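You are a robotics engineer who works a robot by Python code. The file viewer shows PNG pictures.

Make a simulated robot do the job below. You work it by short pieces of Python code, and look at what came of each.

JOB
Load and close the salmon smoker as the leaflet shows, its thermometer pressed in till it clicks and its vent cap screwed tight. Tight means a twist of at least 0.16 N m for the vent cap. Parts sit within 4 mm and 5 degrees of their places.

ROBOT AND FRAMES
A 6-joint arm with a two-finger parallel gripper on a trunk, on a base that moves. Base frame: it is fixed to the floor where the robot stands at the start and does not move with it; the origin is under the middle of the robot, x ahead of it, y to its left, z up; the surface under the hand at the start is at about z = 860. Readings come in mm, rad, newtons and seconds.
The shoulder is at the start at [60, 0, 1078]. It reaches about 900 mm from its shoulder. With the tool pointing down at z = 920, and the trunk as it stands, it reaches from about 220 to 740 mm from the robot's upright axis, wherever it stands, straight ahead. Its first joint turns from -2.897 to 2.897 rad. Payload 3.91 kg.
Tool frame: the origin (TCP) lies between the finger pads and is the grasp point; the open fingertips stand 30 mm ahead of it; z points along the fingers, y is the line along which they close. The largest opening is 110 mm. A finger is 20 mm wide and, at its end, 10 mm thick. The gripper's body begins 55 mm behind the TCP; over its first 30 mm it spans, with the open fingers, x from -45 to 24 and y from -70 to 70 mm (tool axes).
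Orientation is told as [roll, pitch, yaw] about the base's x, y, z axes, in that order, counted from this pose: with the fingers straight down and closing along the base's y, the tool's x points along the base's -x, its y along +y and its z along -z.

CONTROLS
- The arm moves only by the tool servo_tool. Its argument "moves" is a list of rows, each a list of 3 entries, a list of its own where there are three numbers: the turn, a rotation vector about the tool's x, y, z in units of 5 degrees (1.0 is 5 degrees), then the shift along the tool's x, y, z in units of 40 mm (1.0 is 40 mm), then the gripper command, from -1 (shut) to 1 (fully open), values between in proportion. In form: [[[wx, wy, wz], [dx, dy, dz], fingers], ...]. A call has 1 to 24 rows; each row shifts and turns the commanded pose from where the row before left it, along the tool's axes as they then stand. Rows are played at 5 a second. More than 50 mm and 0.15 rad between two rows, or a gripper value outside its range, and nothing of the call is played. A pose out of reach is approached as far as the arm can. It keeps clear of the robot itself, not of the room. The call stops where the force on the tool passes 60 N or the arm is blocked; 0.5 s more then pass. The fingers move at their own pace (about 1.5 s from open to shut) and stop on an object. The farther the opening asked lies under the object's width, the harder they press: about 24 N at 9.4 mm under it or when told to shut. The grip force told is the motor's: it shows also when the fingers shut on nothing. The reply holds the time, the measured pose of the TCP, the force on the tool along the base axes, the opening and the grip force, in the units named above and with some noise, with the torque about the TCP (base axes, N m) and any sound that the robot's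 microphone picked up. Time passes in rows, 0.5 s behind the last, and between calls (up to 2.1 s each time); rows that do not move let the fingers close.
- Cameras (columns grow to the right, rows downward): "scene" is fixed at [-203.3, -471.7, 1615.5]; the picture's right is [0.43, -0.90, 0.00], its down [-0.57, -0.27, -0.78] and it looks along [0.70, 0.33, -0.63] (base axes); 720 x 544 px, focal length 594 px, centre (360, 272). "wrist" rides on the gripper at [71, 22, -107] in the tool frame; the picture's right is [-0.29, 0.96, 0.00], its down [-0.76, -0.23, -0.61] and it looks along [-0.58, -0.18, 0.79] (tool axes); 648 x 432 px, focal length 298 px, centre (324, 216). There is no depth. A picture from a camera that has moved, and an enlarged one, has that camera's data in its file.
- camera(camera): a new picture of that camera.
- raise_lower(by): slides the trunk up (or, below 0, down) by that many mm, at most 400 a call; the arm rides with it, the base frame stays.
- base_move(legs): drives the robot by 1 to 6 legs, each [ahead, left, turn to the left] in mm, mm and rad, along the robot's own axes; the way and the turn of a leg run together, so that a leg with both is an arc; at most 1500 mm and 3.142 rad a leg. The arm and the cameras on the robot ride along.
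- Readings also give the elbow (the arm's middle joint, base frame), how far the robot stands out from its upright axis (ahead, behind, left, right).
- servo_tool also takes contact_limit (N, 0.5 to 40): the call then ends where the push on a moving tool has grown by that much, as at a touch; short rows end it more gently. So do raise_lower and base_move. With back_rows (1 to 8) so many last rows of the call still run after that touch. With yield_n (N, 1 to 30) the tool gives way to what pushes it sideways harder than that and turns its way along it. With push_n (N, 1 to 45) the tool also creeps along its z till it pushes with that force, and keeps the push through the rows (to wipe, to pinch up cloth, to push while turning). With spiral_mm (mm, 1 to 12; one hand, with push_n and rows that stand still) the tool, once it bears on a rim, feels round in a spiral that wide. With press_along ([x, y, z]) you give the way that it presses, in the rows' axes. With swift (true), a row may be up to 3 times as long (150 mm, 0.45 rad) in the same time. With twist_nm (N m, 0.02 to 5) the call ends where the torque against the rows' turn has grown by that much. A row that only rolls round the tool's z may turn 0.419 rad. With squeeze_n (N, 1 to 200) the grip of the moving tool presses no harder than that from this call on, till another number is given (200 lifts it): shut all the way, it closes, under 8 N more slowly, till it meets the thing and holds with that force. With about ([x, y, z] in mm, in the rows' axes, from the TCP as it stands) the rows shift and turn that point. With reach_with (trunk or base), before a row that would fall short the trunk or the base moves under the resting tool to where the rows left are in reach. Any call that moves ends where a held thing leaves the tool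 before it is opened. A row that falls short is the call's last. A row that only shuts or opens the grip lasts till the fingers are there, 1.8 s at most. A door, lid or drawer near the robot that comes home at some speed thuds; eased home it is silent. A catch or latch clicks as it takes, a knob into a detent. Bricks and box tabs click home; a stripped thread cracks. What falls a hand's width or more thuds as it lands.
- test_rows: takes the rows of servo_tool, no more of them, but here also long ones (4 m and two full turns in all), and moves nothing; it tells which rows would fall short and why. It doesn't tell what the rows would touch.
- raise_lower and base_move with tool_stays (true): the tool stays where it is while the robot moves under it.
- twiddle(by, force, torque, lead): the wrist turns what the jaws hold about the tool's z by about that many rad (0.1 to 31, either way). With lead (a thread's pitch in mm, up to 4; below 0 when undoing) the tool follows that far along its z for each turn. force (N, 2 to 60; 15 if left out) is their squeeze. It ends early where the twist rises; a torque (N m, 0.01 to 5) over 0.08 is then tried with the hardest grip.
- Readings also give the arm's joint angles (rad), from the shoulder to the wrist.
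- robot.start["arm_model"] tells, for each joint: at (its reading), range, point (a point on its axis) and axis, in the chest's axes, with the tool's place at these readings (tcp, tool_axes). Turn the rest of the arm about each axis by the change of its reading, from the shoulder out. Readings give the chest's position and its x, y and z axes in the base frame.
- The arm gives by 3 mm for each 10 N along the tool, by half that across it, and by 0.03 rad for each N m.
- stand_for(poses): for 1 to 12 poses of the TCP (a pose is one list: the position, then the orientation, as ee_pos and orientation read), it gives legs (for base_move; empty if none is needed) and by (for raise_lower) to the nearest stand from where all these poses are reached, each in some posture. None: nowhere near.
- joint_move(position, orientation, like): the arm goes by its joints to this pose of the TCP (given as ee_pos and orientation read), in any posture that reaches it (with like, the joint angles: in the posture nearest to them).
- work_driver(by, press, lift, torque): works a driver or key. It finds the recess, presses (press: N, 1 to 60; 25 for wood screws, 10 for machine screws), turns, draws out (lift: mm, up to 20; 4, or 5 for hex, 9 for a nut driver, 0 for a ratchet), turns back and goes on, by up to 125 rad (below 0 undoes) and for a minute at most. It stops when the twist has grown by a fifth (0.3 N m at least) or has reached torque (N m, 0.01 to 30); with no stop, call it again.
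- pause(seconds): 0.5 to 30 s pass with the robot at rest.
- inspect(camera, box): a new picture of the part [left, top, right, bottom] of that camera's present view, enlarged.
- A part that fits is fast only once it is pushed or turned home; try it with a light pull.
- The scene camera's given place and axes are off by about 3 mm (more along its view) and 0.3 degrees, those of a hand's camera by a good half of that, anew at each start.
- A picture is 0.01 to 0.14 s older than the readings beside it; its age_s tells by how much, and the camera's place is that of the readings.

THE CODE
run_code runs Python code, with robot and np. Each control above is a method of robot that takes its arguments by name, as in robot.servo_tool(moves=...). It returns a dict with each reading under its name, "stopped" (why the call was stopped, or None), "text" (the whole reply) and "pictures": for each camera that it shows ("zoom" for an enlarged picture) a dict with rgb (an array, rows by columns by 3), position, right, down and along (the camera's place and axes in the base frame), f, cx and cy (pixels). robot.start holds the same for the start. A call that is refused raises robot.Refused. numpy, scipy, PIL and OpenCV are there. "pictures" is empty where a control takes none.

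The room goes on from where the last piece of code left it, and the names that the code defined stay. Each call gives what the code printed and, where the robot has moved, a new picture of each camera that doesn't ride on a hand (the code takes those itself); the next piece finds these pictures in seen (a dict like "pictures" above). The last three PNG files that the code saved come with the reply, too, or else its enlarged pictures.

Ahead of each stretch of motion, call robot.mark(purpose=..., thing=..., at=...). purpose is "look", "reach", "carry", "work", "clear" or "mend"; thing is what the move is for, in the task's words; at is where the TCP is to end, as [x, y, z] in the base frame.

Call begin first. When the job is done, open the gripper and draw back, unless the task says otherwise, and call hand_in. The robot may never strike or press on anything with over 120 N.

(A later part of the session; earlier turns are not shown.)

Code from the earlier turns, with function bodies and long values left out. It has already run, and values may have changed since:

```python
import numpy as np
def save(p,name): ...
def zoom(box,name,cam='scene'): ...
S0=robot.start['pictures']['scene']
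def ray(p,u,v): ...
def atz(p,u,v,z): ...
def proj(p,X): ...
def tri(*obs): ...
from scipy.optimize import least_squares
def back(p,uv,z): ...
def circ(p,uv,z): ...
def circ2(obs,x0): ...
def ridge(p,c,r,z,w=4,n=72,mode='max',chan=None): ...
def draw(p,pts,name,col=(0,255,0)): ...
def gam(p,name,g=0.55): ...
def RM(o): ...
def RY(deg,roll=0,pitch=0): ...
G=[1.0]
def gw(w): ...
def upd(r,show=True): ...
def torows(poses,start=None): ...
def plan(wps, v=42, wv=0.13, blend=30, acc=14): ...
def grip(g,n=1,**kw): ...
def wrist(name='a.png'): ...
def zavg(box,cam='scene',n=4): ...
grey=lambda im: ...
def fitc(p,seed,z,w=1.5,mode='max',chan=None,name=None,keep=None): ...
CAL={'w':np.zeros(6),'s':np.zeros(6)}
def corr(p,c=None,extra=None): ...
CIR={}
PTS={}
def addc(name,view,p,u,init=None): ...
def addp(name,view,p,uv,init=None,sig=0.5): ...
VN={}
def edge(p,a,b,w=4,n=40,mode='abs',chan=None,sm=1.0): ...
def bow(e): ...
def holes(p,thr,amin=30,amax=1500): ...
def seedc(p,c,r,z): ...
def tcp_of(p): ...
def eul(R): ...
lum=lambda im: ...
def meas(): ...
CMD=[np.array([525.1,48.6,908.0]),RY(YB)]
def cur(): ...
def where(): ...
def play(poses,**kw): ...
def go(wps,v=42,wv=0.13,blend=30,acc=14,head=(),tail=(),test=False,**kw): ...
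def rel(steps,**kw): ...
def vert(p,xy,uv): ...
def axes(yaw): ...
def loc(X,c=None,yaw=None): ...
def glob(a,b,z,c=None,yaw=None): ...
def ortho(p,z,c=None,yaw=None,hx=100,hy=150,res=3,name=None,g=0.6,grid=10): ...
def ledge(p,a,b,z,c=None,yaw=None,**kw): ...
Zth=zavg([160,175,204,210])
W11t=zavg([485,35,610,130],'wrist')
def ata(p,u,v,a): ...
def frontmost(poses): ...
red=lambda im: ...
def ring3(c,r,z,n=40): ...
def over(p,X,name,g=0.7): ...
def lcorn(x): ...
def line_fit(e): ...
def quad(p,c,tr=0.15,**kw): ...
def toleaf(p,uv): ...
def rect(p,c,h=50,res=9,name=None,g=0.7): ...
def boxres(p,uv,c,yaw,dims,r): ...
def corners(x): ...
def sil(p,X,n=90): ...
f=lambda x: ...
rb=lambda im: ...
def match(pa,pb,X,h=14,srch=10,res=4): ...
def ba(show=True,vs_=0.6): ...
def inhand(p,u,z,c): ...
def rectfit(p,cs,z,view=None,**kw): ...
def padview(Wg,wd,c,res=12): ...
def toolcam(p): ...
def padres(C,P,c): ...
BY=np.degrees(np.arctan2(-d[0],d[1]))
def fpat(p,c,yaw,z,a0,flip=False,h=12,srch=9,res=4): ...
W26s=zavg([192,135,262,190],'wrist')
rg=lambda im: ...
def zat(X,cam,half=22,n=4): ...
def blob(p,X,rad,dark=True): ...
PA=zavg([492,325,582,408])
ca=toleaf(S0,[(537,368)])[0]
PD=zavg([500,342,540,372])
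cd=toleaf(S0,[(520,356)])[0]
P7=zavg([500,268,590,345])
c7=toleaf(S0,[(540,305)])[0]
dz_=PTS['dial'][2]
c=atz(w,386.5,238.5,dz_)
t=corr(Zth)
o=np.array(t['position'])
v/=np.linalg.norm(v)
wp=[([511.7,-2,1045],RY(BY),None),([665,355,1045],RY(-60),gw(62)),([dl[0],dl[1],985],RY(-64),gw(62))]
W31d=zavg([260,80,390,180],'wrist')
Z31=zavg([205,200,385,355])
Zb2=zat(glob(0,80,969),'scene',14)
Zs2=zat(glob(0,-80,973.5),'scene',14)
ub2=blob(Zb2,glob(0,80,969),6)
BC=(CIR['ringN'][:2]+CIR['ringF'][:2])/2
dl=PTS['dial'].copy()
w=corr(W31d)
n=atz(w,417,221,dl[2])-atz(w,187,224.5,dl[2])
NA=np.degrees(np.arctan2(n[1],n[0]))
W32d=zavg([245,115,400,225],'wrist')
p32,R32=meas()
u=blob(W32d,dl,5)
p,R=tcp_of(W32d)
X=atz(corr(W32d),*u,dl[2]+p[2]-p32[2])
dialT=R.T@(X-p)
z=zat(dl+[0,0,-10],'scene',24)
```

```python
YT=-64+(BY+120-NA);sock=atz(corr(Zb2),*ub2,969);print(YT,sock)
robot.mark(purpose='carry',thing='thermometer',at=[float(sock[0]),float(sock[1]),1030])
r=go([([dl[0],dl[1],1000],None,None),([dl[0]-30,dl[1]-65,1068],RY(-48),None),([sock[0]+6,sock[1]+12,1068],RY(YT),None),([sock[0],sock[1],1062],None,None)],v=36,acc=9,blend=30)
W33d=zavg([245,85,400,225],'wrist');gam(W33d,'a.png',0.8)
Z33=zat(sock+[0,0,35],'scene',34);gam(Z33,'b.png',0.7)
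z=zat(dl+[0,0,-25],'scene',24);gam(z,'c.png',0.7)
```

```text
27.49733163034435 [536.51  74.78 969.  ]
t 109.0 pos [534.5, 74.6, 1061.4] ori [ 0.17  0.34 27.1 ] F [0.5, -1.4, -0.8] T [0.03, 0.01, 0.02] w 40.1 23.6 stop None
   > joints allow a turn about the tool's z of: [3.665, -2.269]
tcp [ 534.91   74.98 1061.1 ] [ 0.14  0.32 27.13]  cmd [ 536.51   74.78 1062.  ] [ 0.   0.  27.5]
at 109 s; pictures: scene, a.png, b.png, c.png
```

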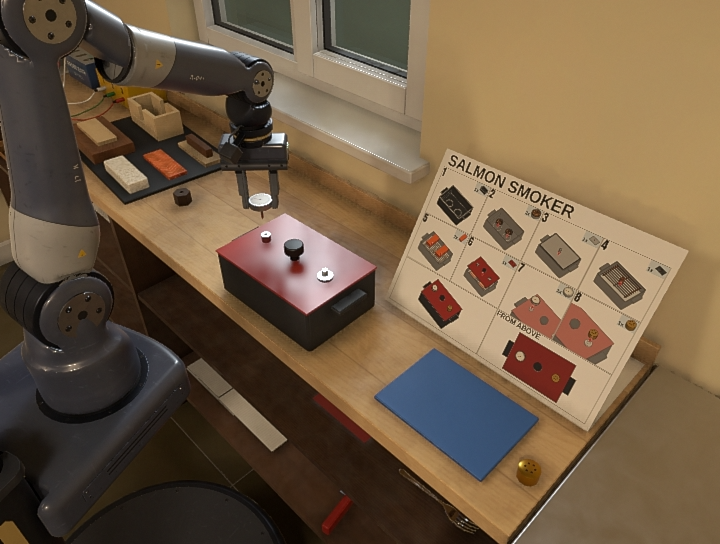

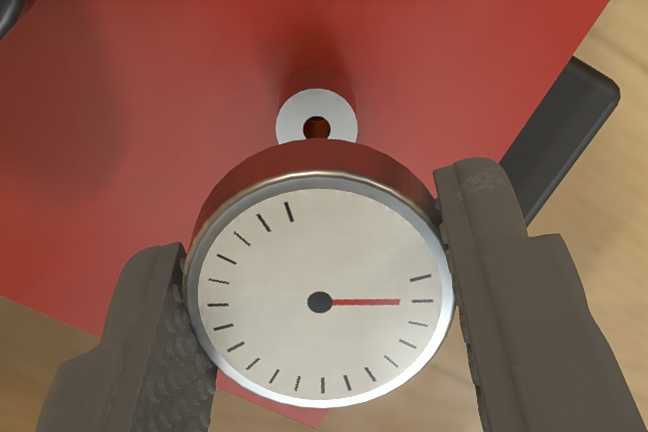

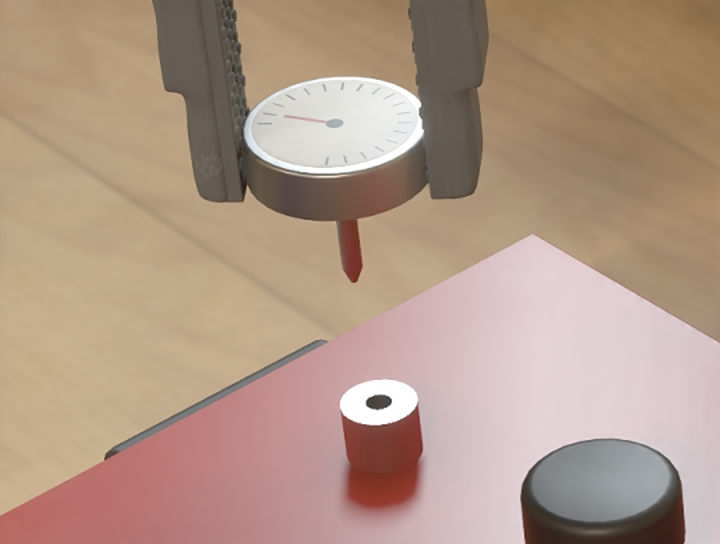

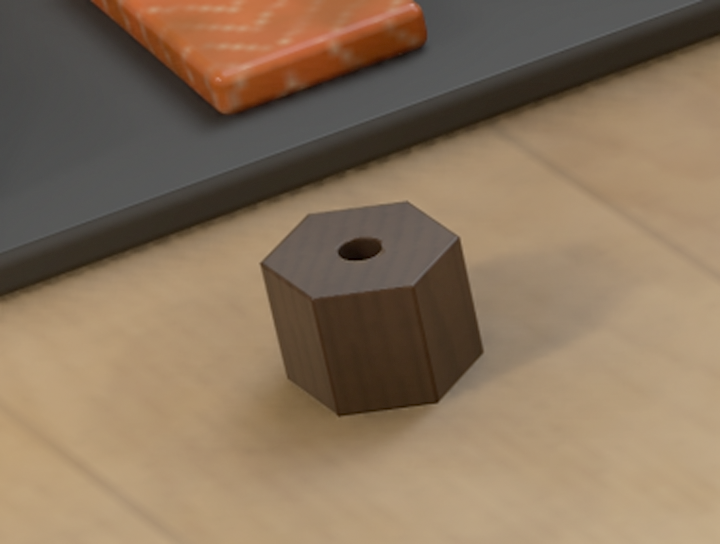

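```python
W33s=zavg([297,108,345,140],'wrist');w=corr(W33d)
c0=atz(w,316.5,129,969)
ub=fitc(W33s,seedc(corr(W33s),c0,9.05,969),969,w=1.2,mode='fall',chan=lambda im:im[...,2],keep=lambda u,v:v<280,name='a.png')
for z in(968,969,970): print(z,circ(corr(W33s),ub,z))
print('tri socket',tri((w,316.5,129),(corr(Z33),378.5,402)),'tri dial',tri((w,319.5,302),(corr(Z33),334.5,123)))
p,R=tcp_of(W33d);print(p,eul(R));dc=atz(w,319.5,302,p[2]-15);print('dial',dc)
uf=fitc(W33d,[(200,300),(320,189),(440,297),(320,398)],p[2]-15.5,w=0.8,mode='fall',chan=lambda im:im[...,0]-im[...,2],name='b.png')
def tiltfit(p,u,c,r):
    o=np.array(p['position']);d=back(p,u,c[2])-o
    def f(x):
        n=np.array([x[3],x[4],1]);C=np.array([x[0],x[1],c[2]]);X=o+d*(((C-o)@n)/(d@n))[:,None];return np.linalg.norm(X-C,axis=1)-x[2]
    s=least_squares(f,[c[0],c[1],r,0,0],loss='cauchy',f_scale=0.05);return s.x[:3],np.degrees(s.x[3:]),np.std(s.fun)
print(tiltfit(w,uf,dc-[0,0,.5],18))
print('tip',vert(corr(Z33),dc,(353.5,281)))
```

```text
968 (array([537.33,  74.33,   9.06]), np.float64(0.020495766918250367))
969 (array([536.96,  74.28,   9.01]), np.float64(0.02039305764460592))
970 (array([536.59,  74.23,   8.96]), np.float64(0.020290348370977155))
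tri socket (array([536.44,  74.42, 969.34]), [0.3, 0.3]) tri dial (array([ 533.78,   75.16, 1047.45]), [0.3, 0.3])
[ 535.33   75.37 1060.8 ] [ 0.11  0.29 27.16]
dial [ 535.04   75.15 1045.8 ]
(array([535.45,  75.3 ,  18.73]), array([0.32, 0.07]), np.float64(0.03195117097637484))
tip (np.float64(1004.119933023196), array([ 5.07, -0.63]))
at 109 s; pictures: a.png, b.png
```

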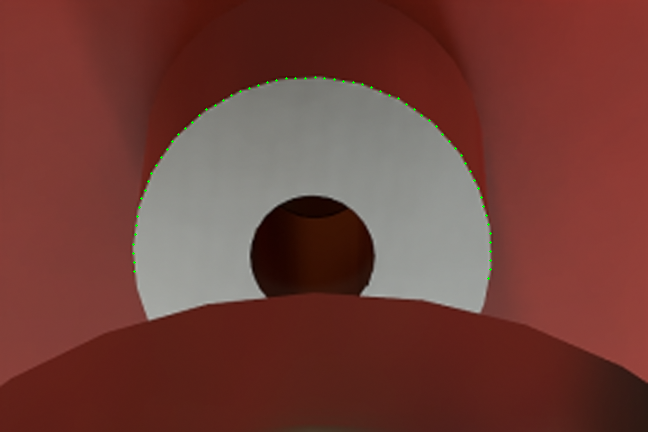

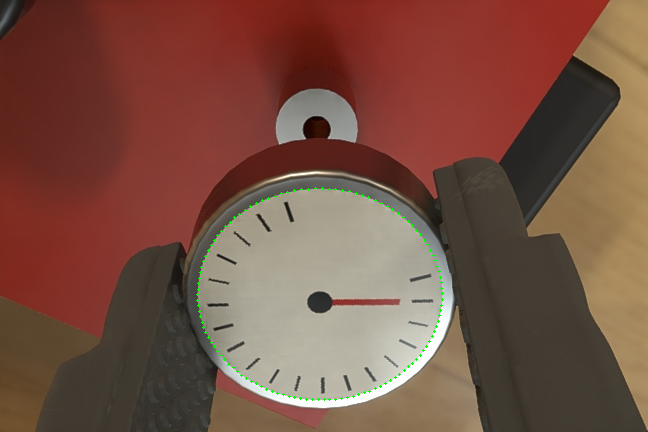

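```python
r=rel([(2.0,-0.9,-8),(0,0,-13),(0,0,-9)])
Z34=zat(sock+[0,0,12],'scene',20);gam(Z34,'a.png',0.7)
W34=zavg([0,0,648,432],'wrist');gam(W34,'b.png',0.8)
over(Z34,np.array([sock+[0,0,k] for k in range(0,50,2)]),'a.png')
```

```text
t 110.0 pos [536.8, 74.9, 1031.0] ori [ 0.23  0.34 27.22] F [0.1, -0.1, -0.7] T [0.0, -0.02, -0.01] w 40.1 24.4 stop None
   > joints allow a turn about the tool's z of: [3.665, -2.269]
tcp [ 536.95   73.66 1030.9 ] [ 0.2   0.31 27.21]  cmd [ 538.51   73.88 1032.  ] [ 0.   0.  27.5]
at 110 s; pictures: scene, b.png, a.png
```

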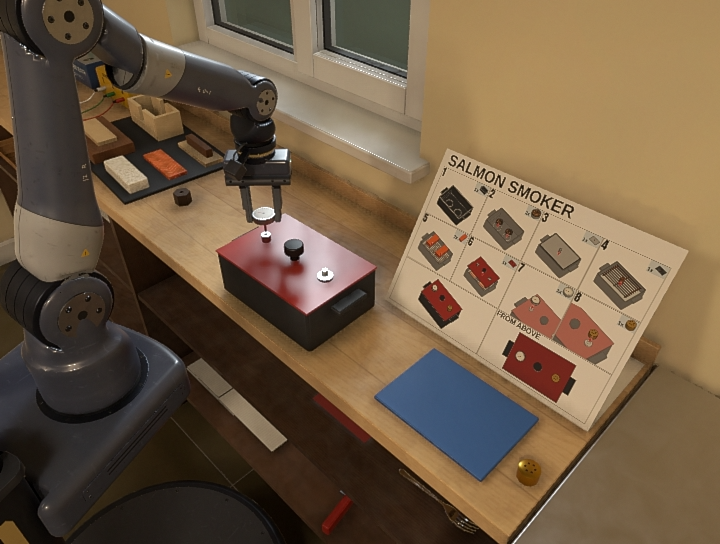

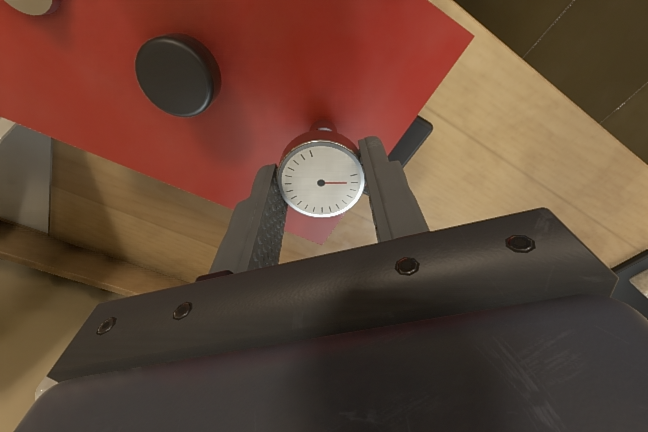

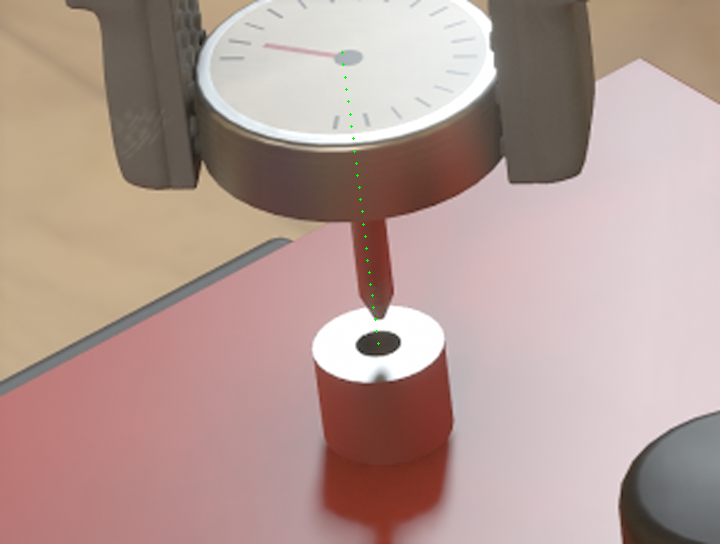

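```python
robot.mark(purpose='work',thing='thermometer',at=[float(sock[0]),float(sock[1]),998])
r=rel([(-0.2,0.3,-3),(0,0,-3),(0,0,-3),(0,0,-4),(0,0,-4),(0,0,-4)]+[(0,0,-2.5)]*9,contact_limit=22)
Z35=zat(sock+[0,0,5],'scene',20);gam(Z35,'a.png',0.7)
W35d=zavg([245,85,400,225],'wrist');gam(W35d,'b.png',0.8)
```

```text
t 113.4 pos [537.6, 74.5, 999.5] ori [ 0.17  0.34 27.1 ] F [-0.4, -0.6, -2.2] T [0.03, -0.01, 0.01] w 40.1 23.9 stop stopped in row 15: the force on the tool changed by as much as was asked; the commanded pose now lies on the row's line, as far along as the tool got
   > joints allow a turn about the tool's z of: [3.665, -2.269]
   > heard: snap
   > stopped in row 15: the force on the tool changed by as much as was asked; the commanded pose now lies on the row's line, as far along as the tool got
tcp [537.5   74.49 999.94] [ 0.13  0.33 27.16]  cmd [537.5   74.49 999.94] [ 0.13  0.33 27.16]
at 113 s; pictures: scene, a.png, b.png
```

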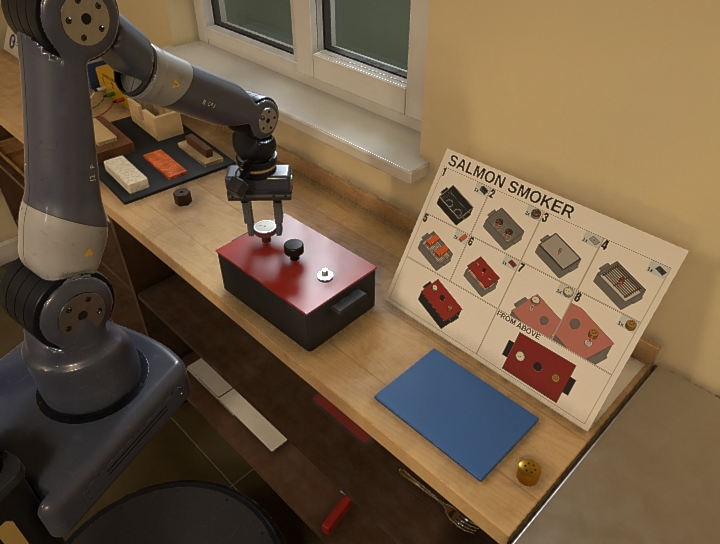

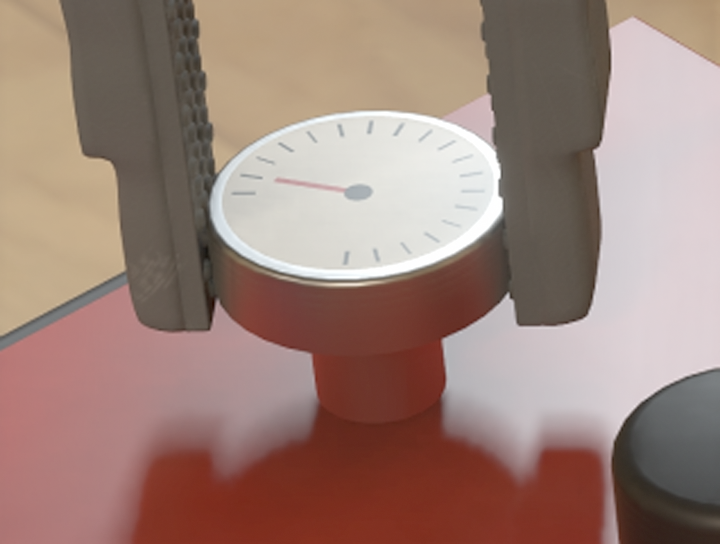

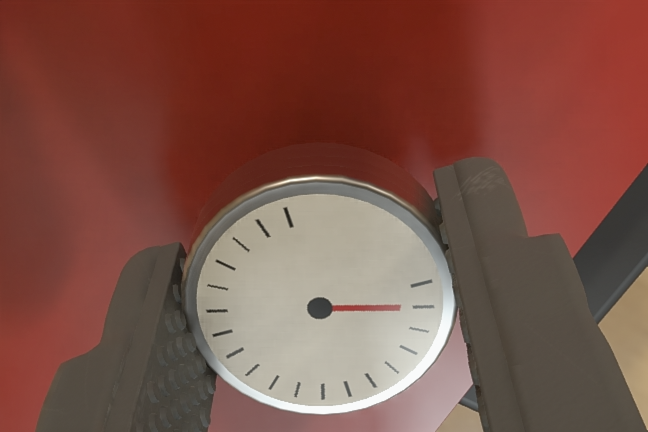

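```python
r=upd(robot.pause(seconds=0.5))
print('dial top',vert(corr(Z35),sock,(357.5,191.5)))
Zcap=zavg([505,448,555,492]);C_=corr(Zcap);cp=PTS['cap'];print(cp)
vs=back(C_,[(219,202),(257,152),(322,133),(397,144),(461,185),(501,250),(500,315),(465,363),(400,383)],cp[2]-.2)
d=vs[:,:2]-cp[:2];print(np.linalg.norm(d,axis=1),np.degrees(np.arctan2(d[:,1],d[:,0]))%30)
print('cap foot',vert(C_,vs[-1],(369,478)))
stud=atz(corr(Zs2),366.5,282,973.6);print(stud,loc(stud))
P8=zavg([555,285,645,365]);c8=toleaf(S0,[(597,330)])[0];rect(P8,c8,h=55,res=8,name='a.png')
```

```text
t 114.0 pos [537.4, 74.5, 999.8] ori [ 0.23  0.23 27.22] F [0.7, -0.2, -4.1] T [0.02, -0.04, -0.01] w 40.1 24.1 stop None
   > mean force: [-0.43, 0.1, -2.93]
dial top (np.float64(987.6173648588156), array([ 0.22, -0.03]))
[ 318.61 -487.54  881.52]
[16.22 15.47 14.79 14.9  15.12 15.45 15.91 16.66 17.05] [ 4.57  3.13  1.19 28.34 27.09 23.95 22.69 24.36 26.26]
cap foot (np.float64(861.9456791190848), array([-0.72, -0.24]))
[485.84 -77.68 973.6 ] [ -0.38 -80.4 ]
at 114 s; pictures: scene, a.png
```

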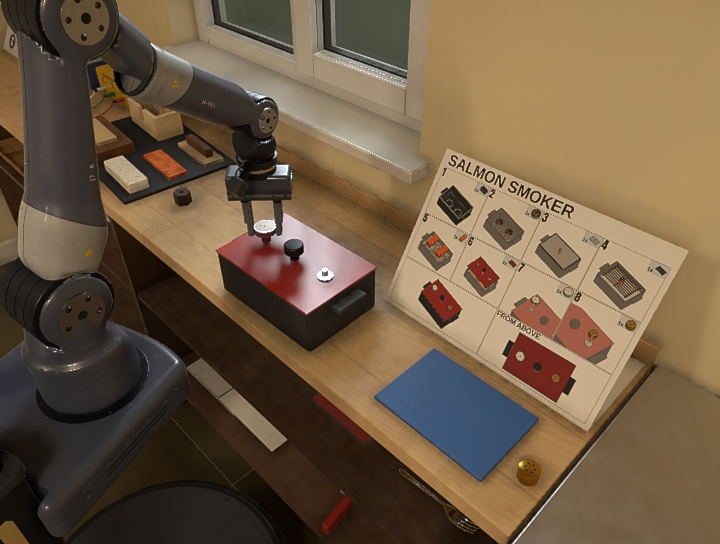

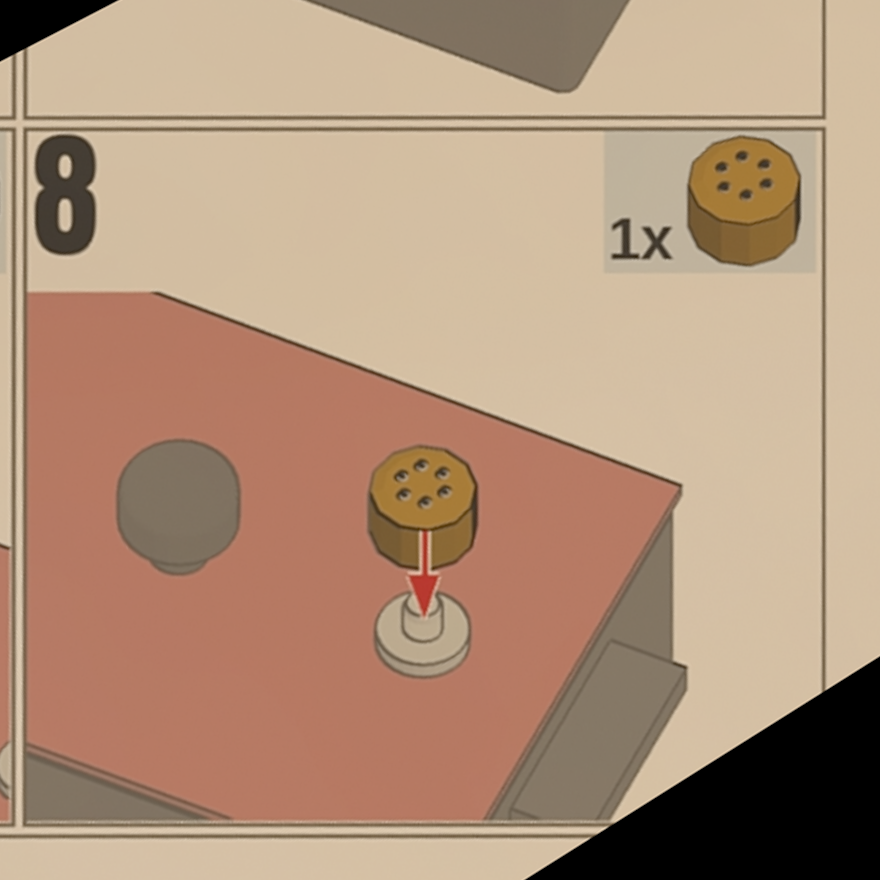

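```python
vs=back(C_,[(219,202),(257,152),(322,133),(397,144),(461,185),(501,250),(500,315),(465,363),(400,383)],879.8)
d=vs[:,:2]-cp[:2];print(np.linalg.norm(d,axis=1),(np.degrees(np.arctan2(d[:,1],d[:,0]))+15)%30)
robot.mark(purpose='clear',thing='thermometer',at=[537,74.5,1050])
r=rel([(0,0,-0.5,0,gw(56))]+[(0,0,0)])
robot.mark(purpose='reach',thing='vent cap',at=[float(cp[0]),float(cp[1]),895])
wp=[([537.3,74.5,1055],RY(27.2),None),([420,-230,1055],RY(55),gw(52)),([cp[0]+4,cp[1]+12,1000],RY(73),gw(50)),([cp[0],cp[1],955],RY(73),gw(50))]
go(wp+[([cp[0],cp[1],895],None,None)],blend=25,test=True)
```

```text
[16.17 16.   15.75 16.02 16.09 15.98 15.87 16.11 16.13] [15.74 14.6  14.05 13.35 14.11 12.47 11.6  12.57 13.06]
t 114.8 pos [537.3, 74.5, 1001.2] ori [ 0.17  0.34 27.22] F [0.4, 0.6, -0.2] T [-0.02, 0.01, -0.02] w 56.3 0.1 stop None
   > joints allow a turn about the tool's z of: [3.665, -2.269]
tcp [ 537.15   74.05 1001.16] [ 0.17  0.26 27.28]  cmd [537.5   74.49 999.44] [ 0.13  0.33 27.16]
21 every row is in reach
at 115 s; pictures: scene
```

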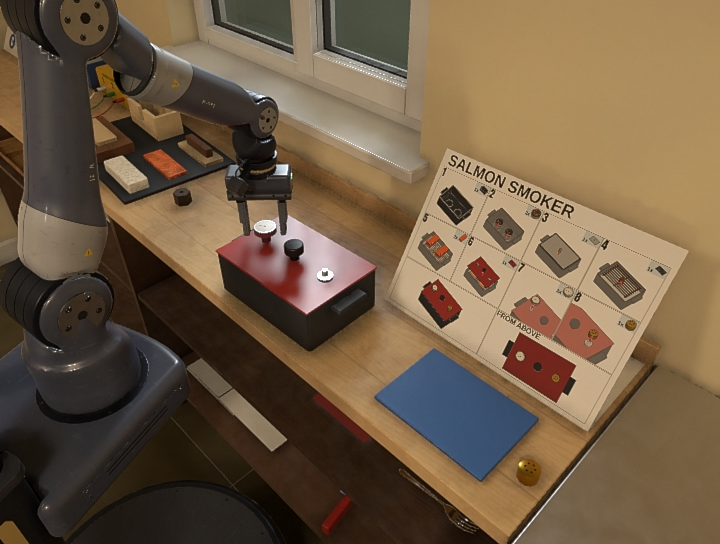

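```python
CMD[0]=CMD[0]+[0,0,1.2]
r=go(wp,blend=22)
W36=zavg([0,0,648,432],'wrist');gam(W36,'a.png',0.8);W36c=zavg([270,90,380,170],'wrist');gam(W36c,'b.png',0.8)
Z36=zavg([205,200,385,355]);gam(Z36,'c.png',0.8)
```

```text
t 119.7 pos [317.6, -487.4, 951.3] ori [-0.23 -0.17 72.59] F [0.6, 0.2, 0.3] T [0.02, -0.02, 0.01] w 50.2 0.0 stop None
   > joints allow a turn about the tool's z of: [5.585, -0.349]
tcp [ 317.87 -487.76  951.71] [-0.19 -0.19 72.67]  cmd [ 318.61 -487.54  955.  ] [ 0.  0. 73.]
at 120 s; pictures: scene, a.png, b.png, c.png
```

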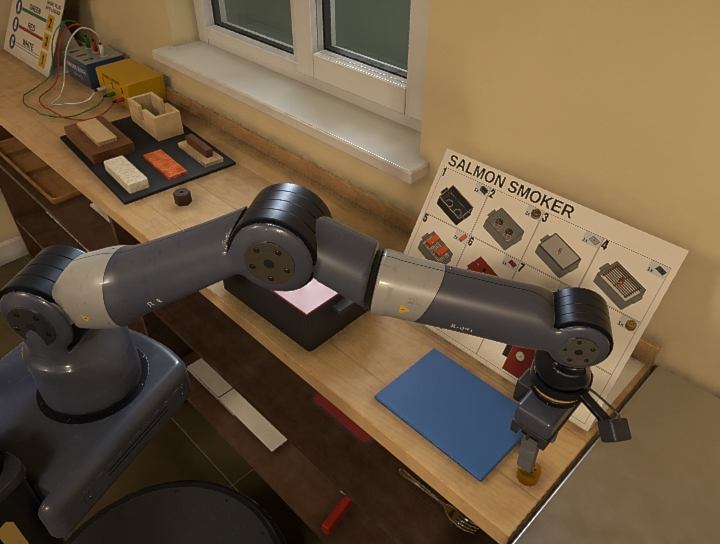

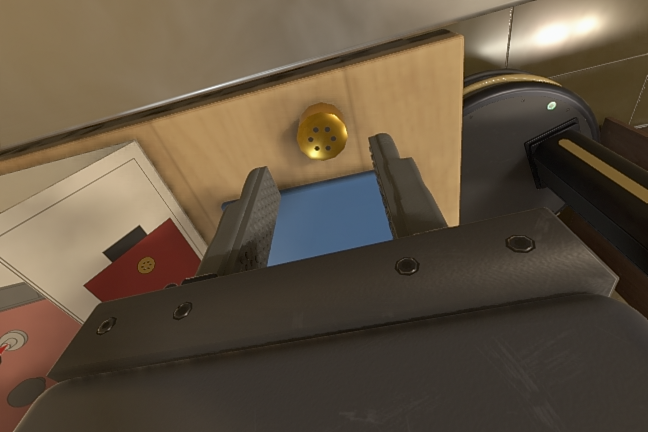

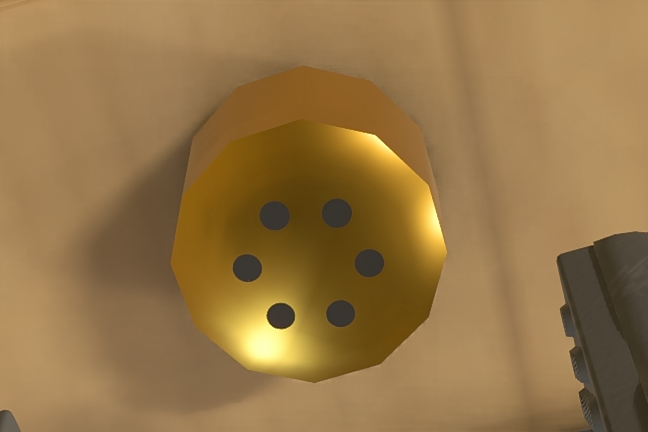

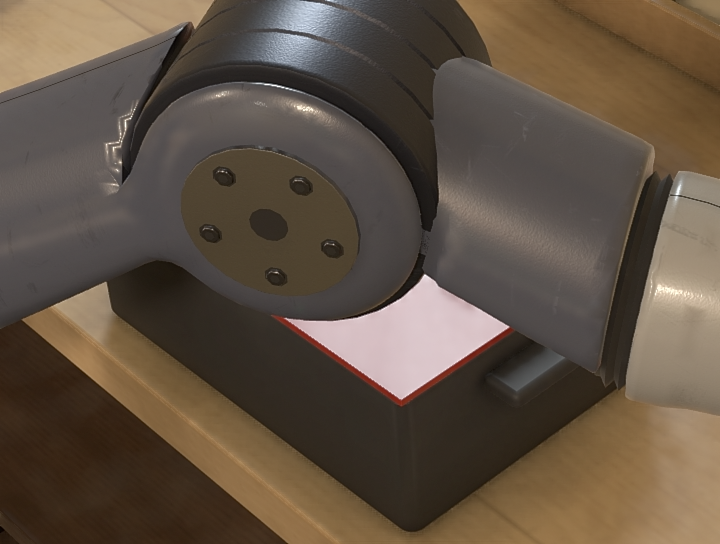

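```python
hh=np.array([(274.5,215.5),(337,213),(369.5,263),(341,313.5),(281,316),(247,268)])
addp('cap','36',W36c,proj(W36c,back(W36c,hh,881.5).mean(0)),sig=0.1);ba(False);print(CAL,PTS['cap'],VN['36'])
cp=PTS['cap'].copy();w=corr(W36c,None,VN['36'])
vs=back(w,[(303,119),(376,134),(429,184),(447,253),(429,317),(379,365),(313,382),(247,368),(171,264),(184,194),(233,140)],cp[2]-1.5)
d=vs[:,:2]-cp[:2];an=(np.degrees(np.arctan2(d[:,1],d[:,0]))+15)%30;print(np.linalg.norm(d,axis=1),an.mean())
HR=np.linalg.norm(back(w,hh,cp[2])[:,:2]-cp[:2],axis=1).mean();print(HR)
YC=60+an.mean()
CMD[0]=CMD[0]+[-0.5,-0.1,-2.6];CMD[1]=RY(72.85,-0.1,-0.1)
r=go([([cp[0],cp[1],894.5],RY(YC),gw(46))],v=24,acc=9,tail=[-1])
W37c=zavg([260,120,390,215],'wrist');gam(W37c,'a.png',0.8);p37,R37=meas()
```

```text
{'w': array([ 1.22,  0.71,  0.66, -0.04,  0.04, -0.04]), 's': array([ 0.02,  1.05, -4.94, -0.09, -0.12, -0.1 ])} [ 318.72 -487.11  882.06] [ 0.1  -0.43 -0.11  0.01  0.    0.  ]
[16.3  16.46 16.32 16.05 15.94 15.81 15.63 15.66 15.98 16.08 16.25] 13.08604089506449
7.058285095842391
t 121.6 pos [319.0, -486.7, 893.5] ori [-0.11 -0.29 73.4 ] F [0.2, 0.3, -0.8] T [0.02, 0.07, 0.02] w 30.9 23.7 stop None
   > joints allow a turn about the tool's z of: [5.585, -0.349]
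tcp [ 319.37 -486.37  894.12] [-0.08 -0.35 73.33]  cmd [ 318.72 -487.11  894.5 ] [ 0.    0.   73.09]
at 122 s; pictures: scene, a.png
```

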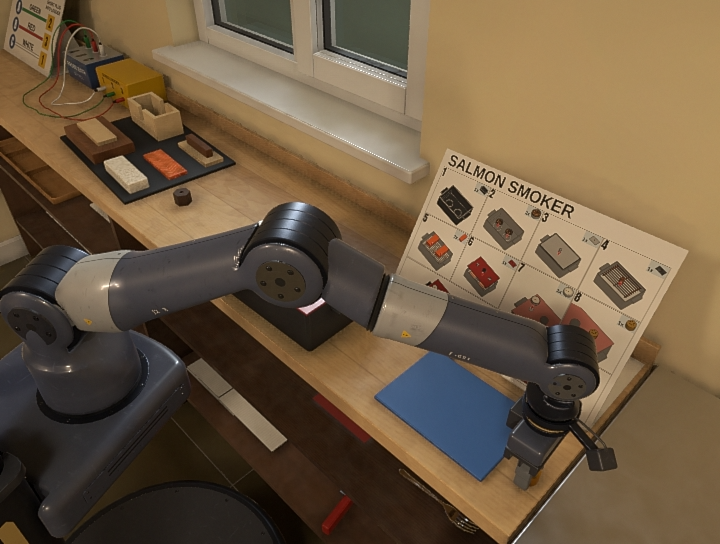

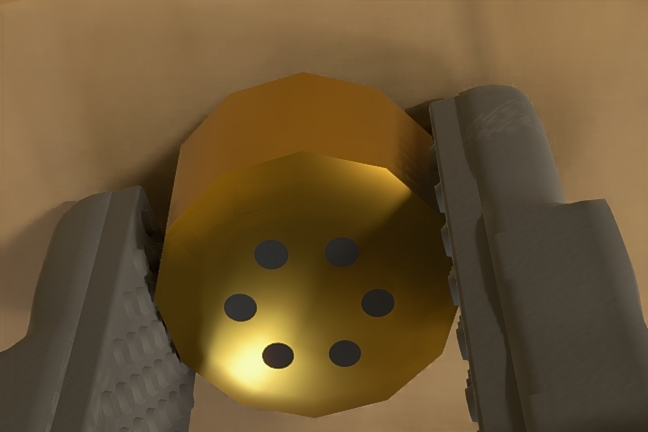

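```python
hh=np.array([(271,254.5),(342,252),(378,302.5),(345,353),(278,355.5),(240,307.5)]);tc=corr(toolcam(W37c))
for z in(11,12,13,14):
    Q=back(tc,hh,z);print(z,Q.mean(0),np.linalg.norm(Q-Q.mean(0),axis=1).mean())
print('top',circ(tc,[(303,151),(392,168),(316,417),(238,403),(391,399),(219,174),(443,354)],14),'bottom',circ(tc,[(303,72),(377,86),(231,92),(181,145)],33.5))
stud=atz(corr(Zs2),366.5,282,973.8);print(stud)
wp=[([cp[0]+3,cp[1]+6,965],None,None),([385,-330,1062],RY(82),None),([stud[0],stud[1],1062],RY(124),None)]
go(wp,v=36,acc=9,blend=40,test=True)
robot.mark(purpose='carry',thing='vent cap',at=[float(stud[0]),float(stud[1]),1004])
r=go(wp,v=36,acc=9,blend=40)
W38c=zavg([250,90,400,215],'wrist');gam(W38c,'a.png',0.8)
Z38=zat(stud+[0,0,30],'scene',38);over(Z38,np.array([stud+[0,0,k] for k in range(0,80,4)]),'b.png')
```

```text
11 [ 0.31  0.27 11.  ] 6.9819897282570365
12 [-0.29  0.09 12.  ] 7.04140763871045
13 [-0.88 -0.1  13.  ] 7.100825549163868
14 [-1.47 -0.29 14.  ] 7.160243459617283
top (array([-0.1 ,  0.27, 16.11]), np.float64(0.0974526798184013)) bottom (array([-0.58,  0.04, 16.46]), np.float64(0.04719693088531811))
[485.8  -77.65 973.8 ]
18 every row is in reach
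t 126.1 pos [485.3, -76.1, 1061.6] ori [ -0.46   0.06 124.22] F [0.1, -0.3, 0.2] T [-0.01, 0.0, -0.01] w 30.9 24.0 stop None
   > joints allow a turn about the tool's z of: [5.76, -0.175]
tcp [ 485.33  -76.25 1062.04] [ -0.43  -0.02 124.19]  cmd [ 485.8   -77.65 1062.  ] [  0.   0. 124.]
at 126 s; pictures: scene, a.png, b.png
```

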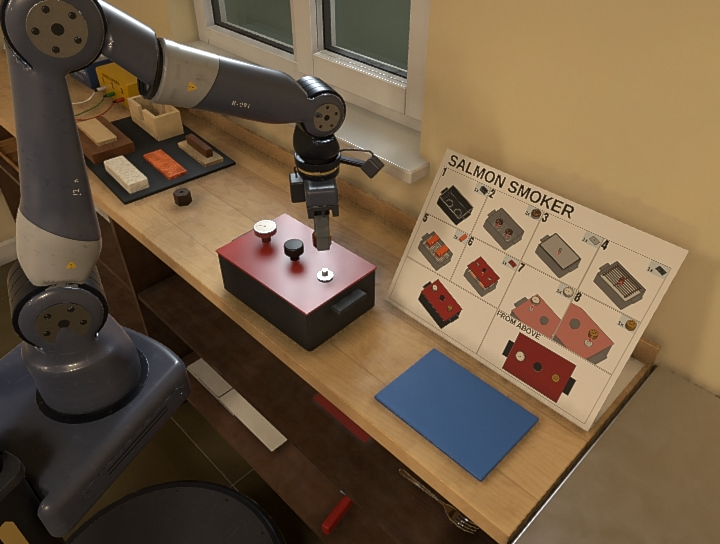

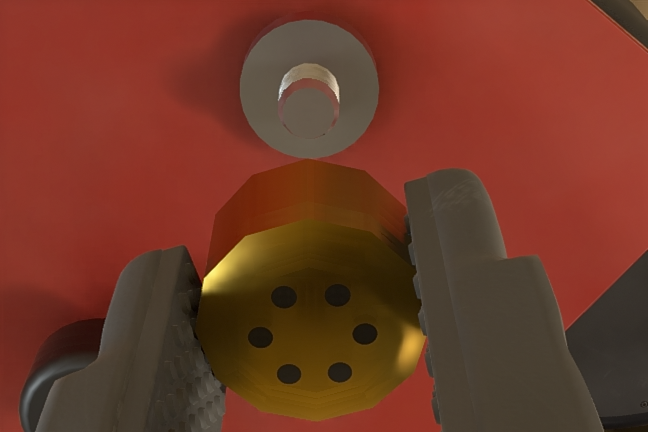

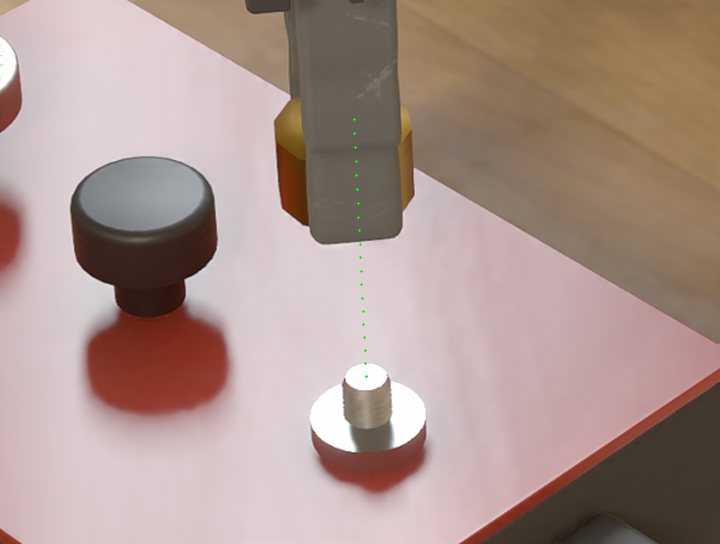

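```python
W38s=zavg([290,92,356,138],'wrist');w=corr(W38s)
c0=atz(corr(W38c),309.5,90,961.4)
uc=fitc(W38s,seedc(w,c0,14.1,961.4),961.4,w=1.2,mode='fall',chan=lambda im:im[...,2],name='a.png')
p,R=tcp_of(W38s);print(p,eul(R))
for z in(960,961.4,963): print(z,circ(w,uc,z))
print('collar r before',circ(corr(W26s,None,VN['26']),[(161,196),(459,242),(275,89),(340,353),(405,143)],878.1))
print('tri',tri((corr(W38c),308,112),(corr(Zs2),366.5,282)))
capb=p+R@[-0.2,0.15,33];print('cap bottom',capb)
print('scene cap u',proj(corr(Z38),[p+R@[-0.2,0.15,14],stud+[0,0,74]]))
```

```text
[ 485.36  -76.41 1062.48] [ -0.4   -0.09 124.16]
960 (array([487.32, -77.02,  14.13]), np.float64(0.03219694402754698))
961.4 (array([487.44, -77.49,  14.04]), np.float64(0.03198096225599013))
963 (array([487.58, -78.03,  13.93]), np.float64(0.031734125975382846))
collar r before (array([ 698.66, -103.84,   14.04]), np.float64(0.14287212673431307))
tri (array([487.42, -77.04, 972.25]), [0.3, 0.3])
cap bottom [ 485.29  -76.15 1029.48]
scene cap u [[347.67 123.87]
 [354.4  126.41]]
at 126 s; pictures: a.png
```

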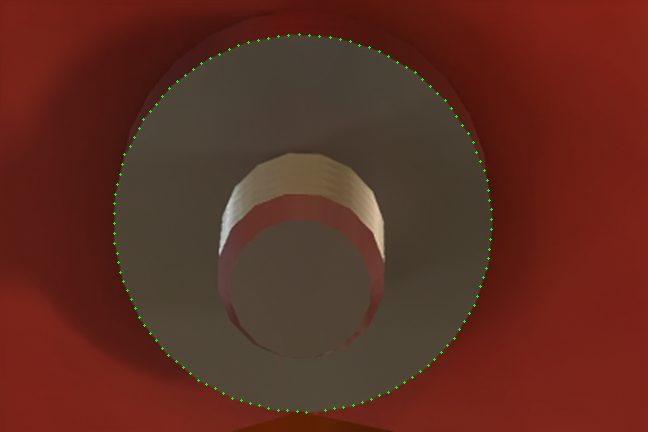

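```python
r=rel([(2.0,-1.5,-10),(0,0,-16),(0,0,-15),(0,0,-9)])
Z39=zat(stud+[0,0,10],'scene',24);over(Z39,np.array([stud+[0,0,k] for k in range(0,50,2)]),'a.png')
W39=zavg([0,0,648,432],'wrist');W39c=zavg([250,90,400,215],'wrist');p,R=tcp_of(W39c)
uc=fitc(W39c,seedc(corr(W39c),[487,-77.5],14.04,961.4),961.4,w=2.5,mode='fall',chan=lambda im:im[...,2],name='b.png',keep=lambda u,v:v<158+0.004*(u-310)**2)
print(circ(corr(W39c),uc,961.4) if len(uc)>5 else None,p+R@[-0.2,0.15,33])
```

```text
t 127.3 pos [486.1, -78.6, 1011.5] ori [ -0.46   0.06 124.22] F [0.8, -0.4, -1.0] T [-0.01, 0.03, 0.03] w 30.9 24.0 stop None
   > joints allow a turn about the tool's z of: [5.76, -0.175]
tcp [ 486.19  -78.39 1011.88] [ -0.36  -0.03 124.17]  cmd [ 487.8   -79.15 1012.  ] [  0.   0. 124.]
(array([486.56, -76.61,  14.41]), np.float64(0.07380717595695034)) [486.14 -77.96 979.25]
at 127 s; pictures: scene, a.png, b.png
```

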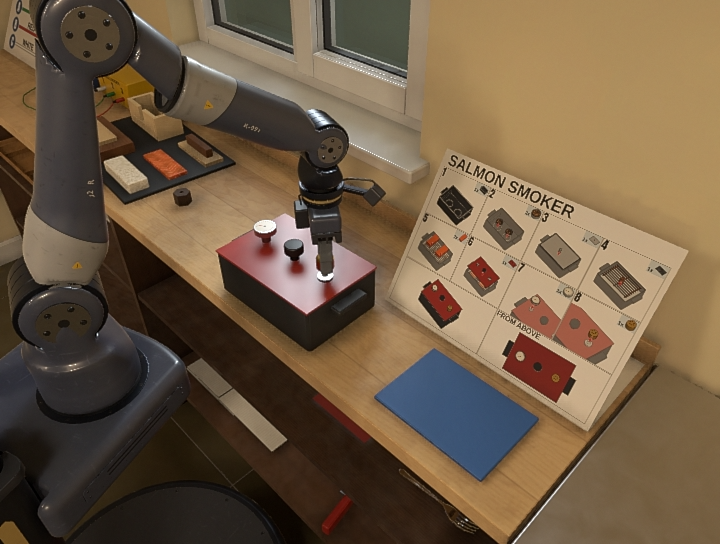

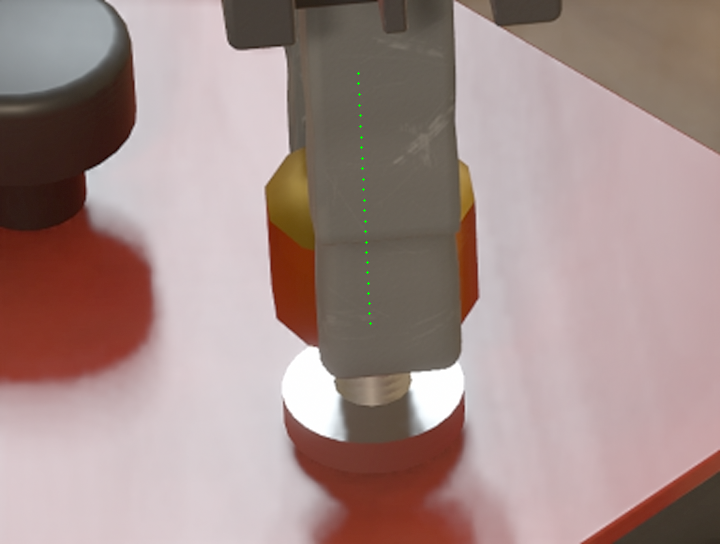

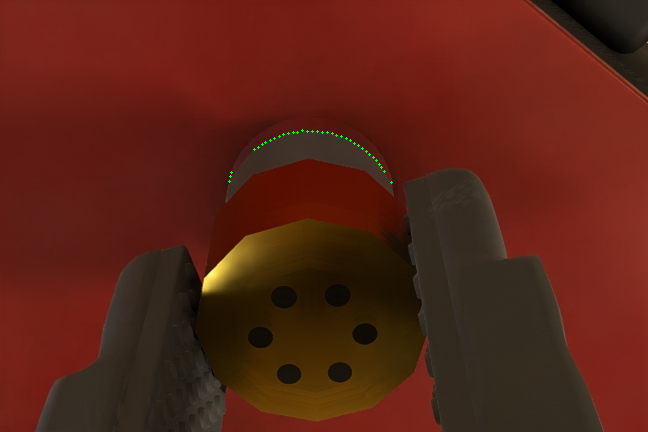

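```python
r=rel([(0.5,0.9,-2)]+[(0,0,-2)]*8,contact_limit=5)
Z40=zat(stud+[0,0,10],'scene',24);over(Z40,np.array([stud+[0,0,k] for k in range(0,50,2)]),'a.png')
W40c=zavg([250,90,400,215],'wrist');gam(W40c,'b.png',0.7)
```

```text
t 129.4 pos [487.4, -78.4, 998.6] ori [ -0.34   0.   124.1 ] F [-0.8, 0.3, 1.0] T [-0.06, 0.02, -0.01] w 30.9 24.4 stop stopped in row 8: the force on the tool changed by as much as was asked; the commanded pose now lies on the row's line, as far along as the tool got
   > joints allow a turn about the tool's z of: [5.76, -0.175]
   > stopped in row 8: the force on the tool changed by as much as was asked; the commanded pose now lies on the row's line, as far along as the tool got
tcp [487.23 -78.02 998.84] [ -0.33  -0.07 124.15]  cmd [487.23 -78.02 998.84] [ -0.33  -0.07 124.15]
at 129 s; pictures: scene, a.png, b.png
```

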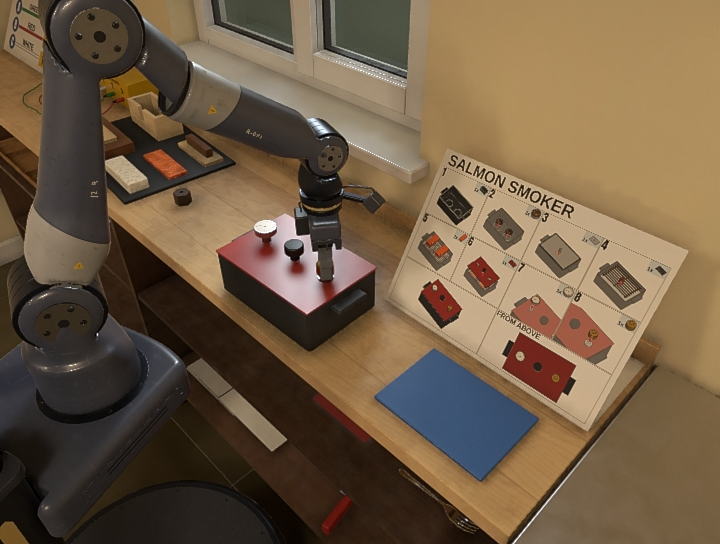

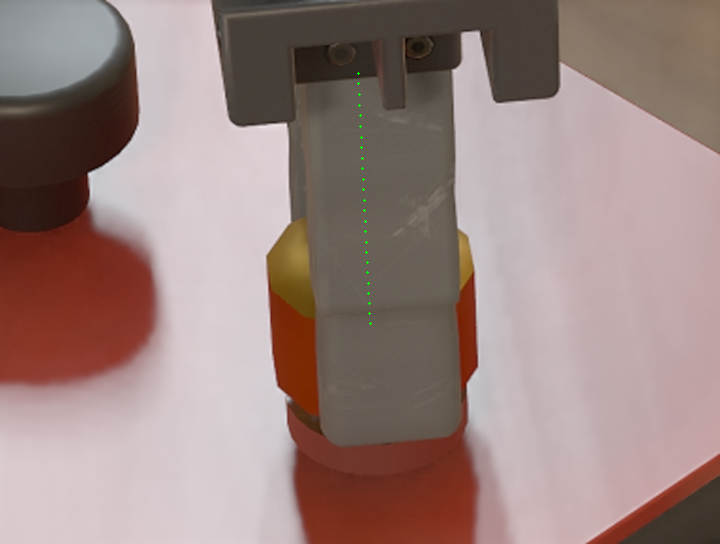

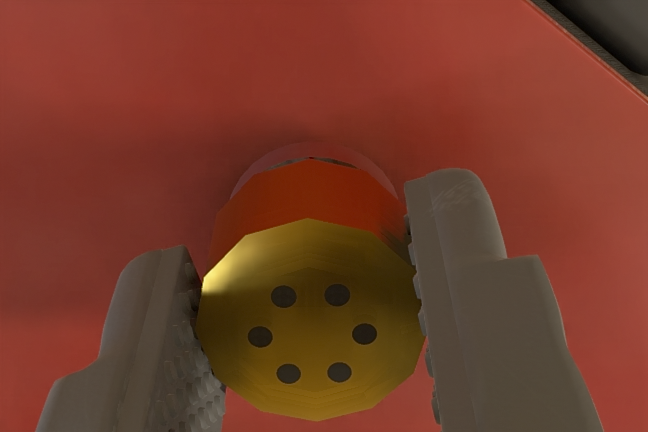

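```python
robot.mark(purpose='work',thing='vent cap',at=[487,-78,994.5])
def turn(steps,**kw):
    r=upd(robot.servo_tool(moves=[[[0,0,float(np.degrees(s)/5)],[0,0,0],float(G[0])] for s in steps],**kw));CMD[:]=meas();where();return r
def lidpose():
    z=zavg([205,200,385,355]);q=corr(z)
    rg2=lambda im:im[...,0]
    print('lid far',ledge(z,(420,110),(630,228),955,w=6,chan=lambda im:im[...,2]),'near',ledge(z,(110,201),(380,391),951,w=5,chan=rg2),'-end',ledge(z,(420,393),(630,252),951,w=5,chan=rg2))
    return z
print('ref',ledge(Z31,(420,110),(630,228),955,w=6,chan=lambda im:im[...,2]),ledge(Z31,(110,201),(380,391),951,w=5,chan=red),ledge(Z31,(420,393),(630,252),951,w=5,chan=red))
z=lidpose()
r=turn([0.12]+[0.22]*13+[0.16],push_n=6,twist_nm=0.12)
Z41=zat(stud+[0,0,10],'scene',24);over(Z41,np.array([stud+[0,0,k] for k in range(0,50,2)]),'a.png')
W41c=zavg([250,90,400,215],'wrist');gam(W41c,'b.png',0.7);z=lidpose();gam(z,'c.png',0.8)
```

```text
ref ('a', 83.93, 'mid', 84.45, 'yaw', 0.64, 'sd', 0.11) ('a', -85.11, 'mid', -85.05, 'yaw', 0.11, 'sd', 0.02) ('b', -121.76, 'mid', -121.81, 'yaw', 0.06, 'sd', 0.01)
lid far ('a', 84.32, 'mid', 84.13, 'yaw', 0.32, 'sd', 0.35) near ('a', -85.13, 'mid', -85.04, 'yaw', 0.15, 'sd', 0.03) -end ('b', -121.93, 'mid', -122.0, 'yaw', 0.12, 'sd', 0.03)
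t 132.8 pos [488.2, -78.8, 999.2] ori [ -0.11  -0.06 -55.86] F [-1.1, 0.0, 5.6] T [0.0, 0.02, 0.03] w 30.9 24.0 stop None
   > joints allow a turn about the tool's z of: [2.618, -3.316]
tcp [487.32 -78.35 998.65] [ -0.08  -0.02 -55.91]  cmd [487.32 -78.35 998.65] [ -0.08  -0.02 -55.91]
lid far ('a', 84.05, 'mid', 84.26, 'yaw', 0.79, 'sd', 0.27) near ('a', -84.76, 'mid', -84.72, 'yaw', 0.28, 'sd', 0.02) -end ('b', -121.87, 'mid', -121.98, 'yaw', 0.15, 'sd', 0.02)
at 133 s; pictures: scene, a.png, b.png, c.png
```

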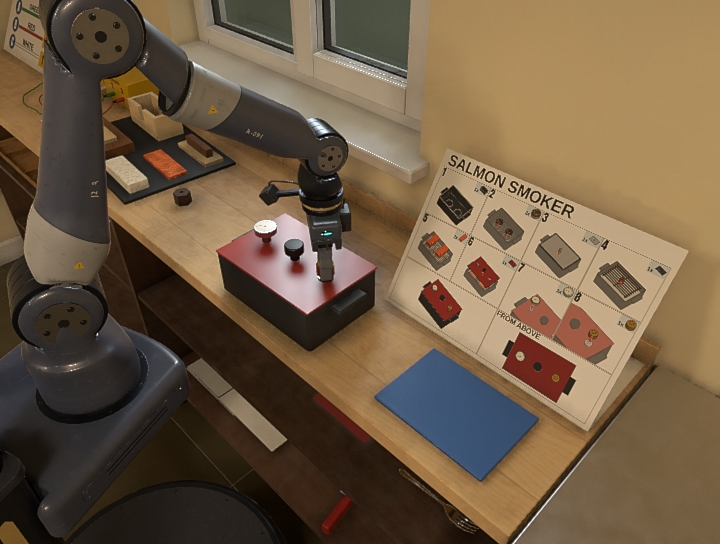

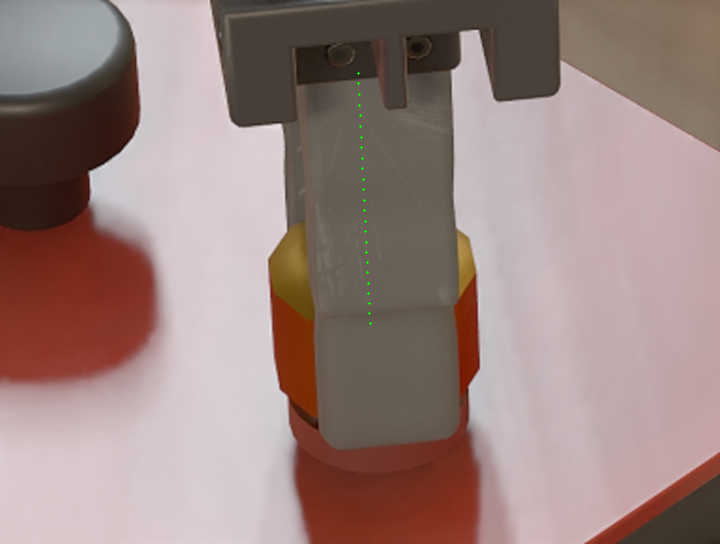

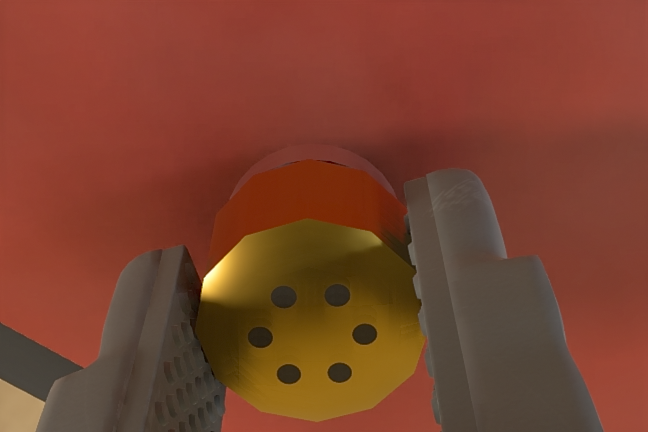

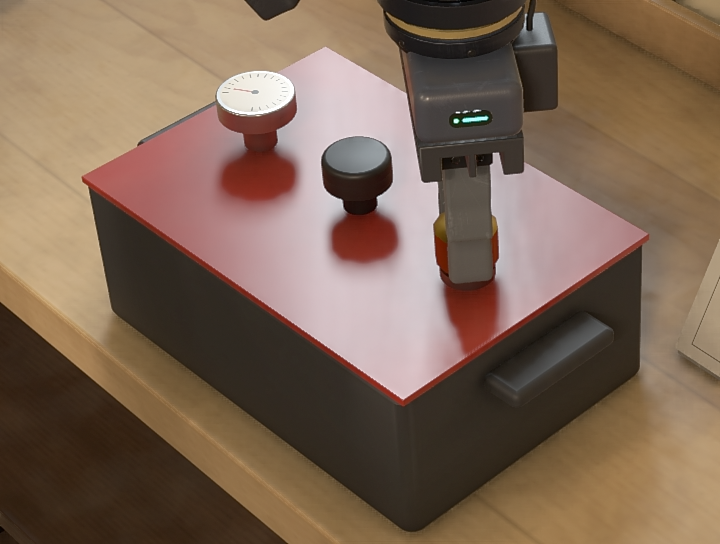

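```python
r=turn([0.14]+[0.22]*10+[0.14],push_n=6,twist_nm=0.12)
Z42=zat(stud+[0,0,0],'scene',16);gam(Z42,'a.png',0.7)
W42c=zavg([250,90,400,215],'wrist');gam(W42c,'b.png',0.7);z=lidpose()
```

```text
t 135.6 pos [487.6, -79.0, 998.7] ori [  0.     0.11 161.92] F [0.3, 2.7, 6.6] T [0.02, 0.04, 0.04] w 30.9 24.6 stop None
   > joints allow a turn about the tool's z of: [0.175, -5.76]
tcp [487.41 -78.57 998.02] [ -0.07   0.1  161.95]  cmd [487.41 -78.57 998.02] [ -0.07   0.1  161.95]
lid far ('a', 84.06, 'mid', 84.33, 'yaw', 0.79, 'sd', 0.25) near ('a', -84.76, 'mid', -84.72, 'yaw', 0.28, 'sd', 0.02) -end ('b', -123.52, 'mid', -123.45, 'yaw', -1.26, 'sd', 1.93)
at 136 s; pictures: scene, a.png, b.png
```

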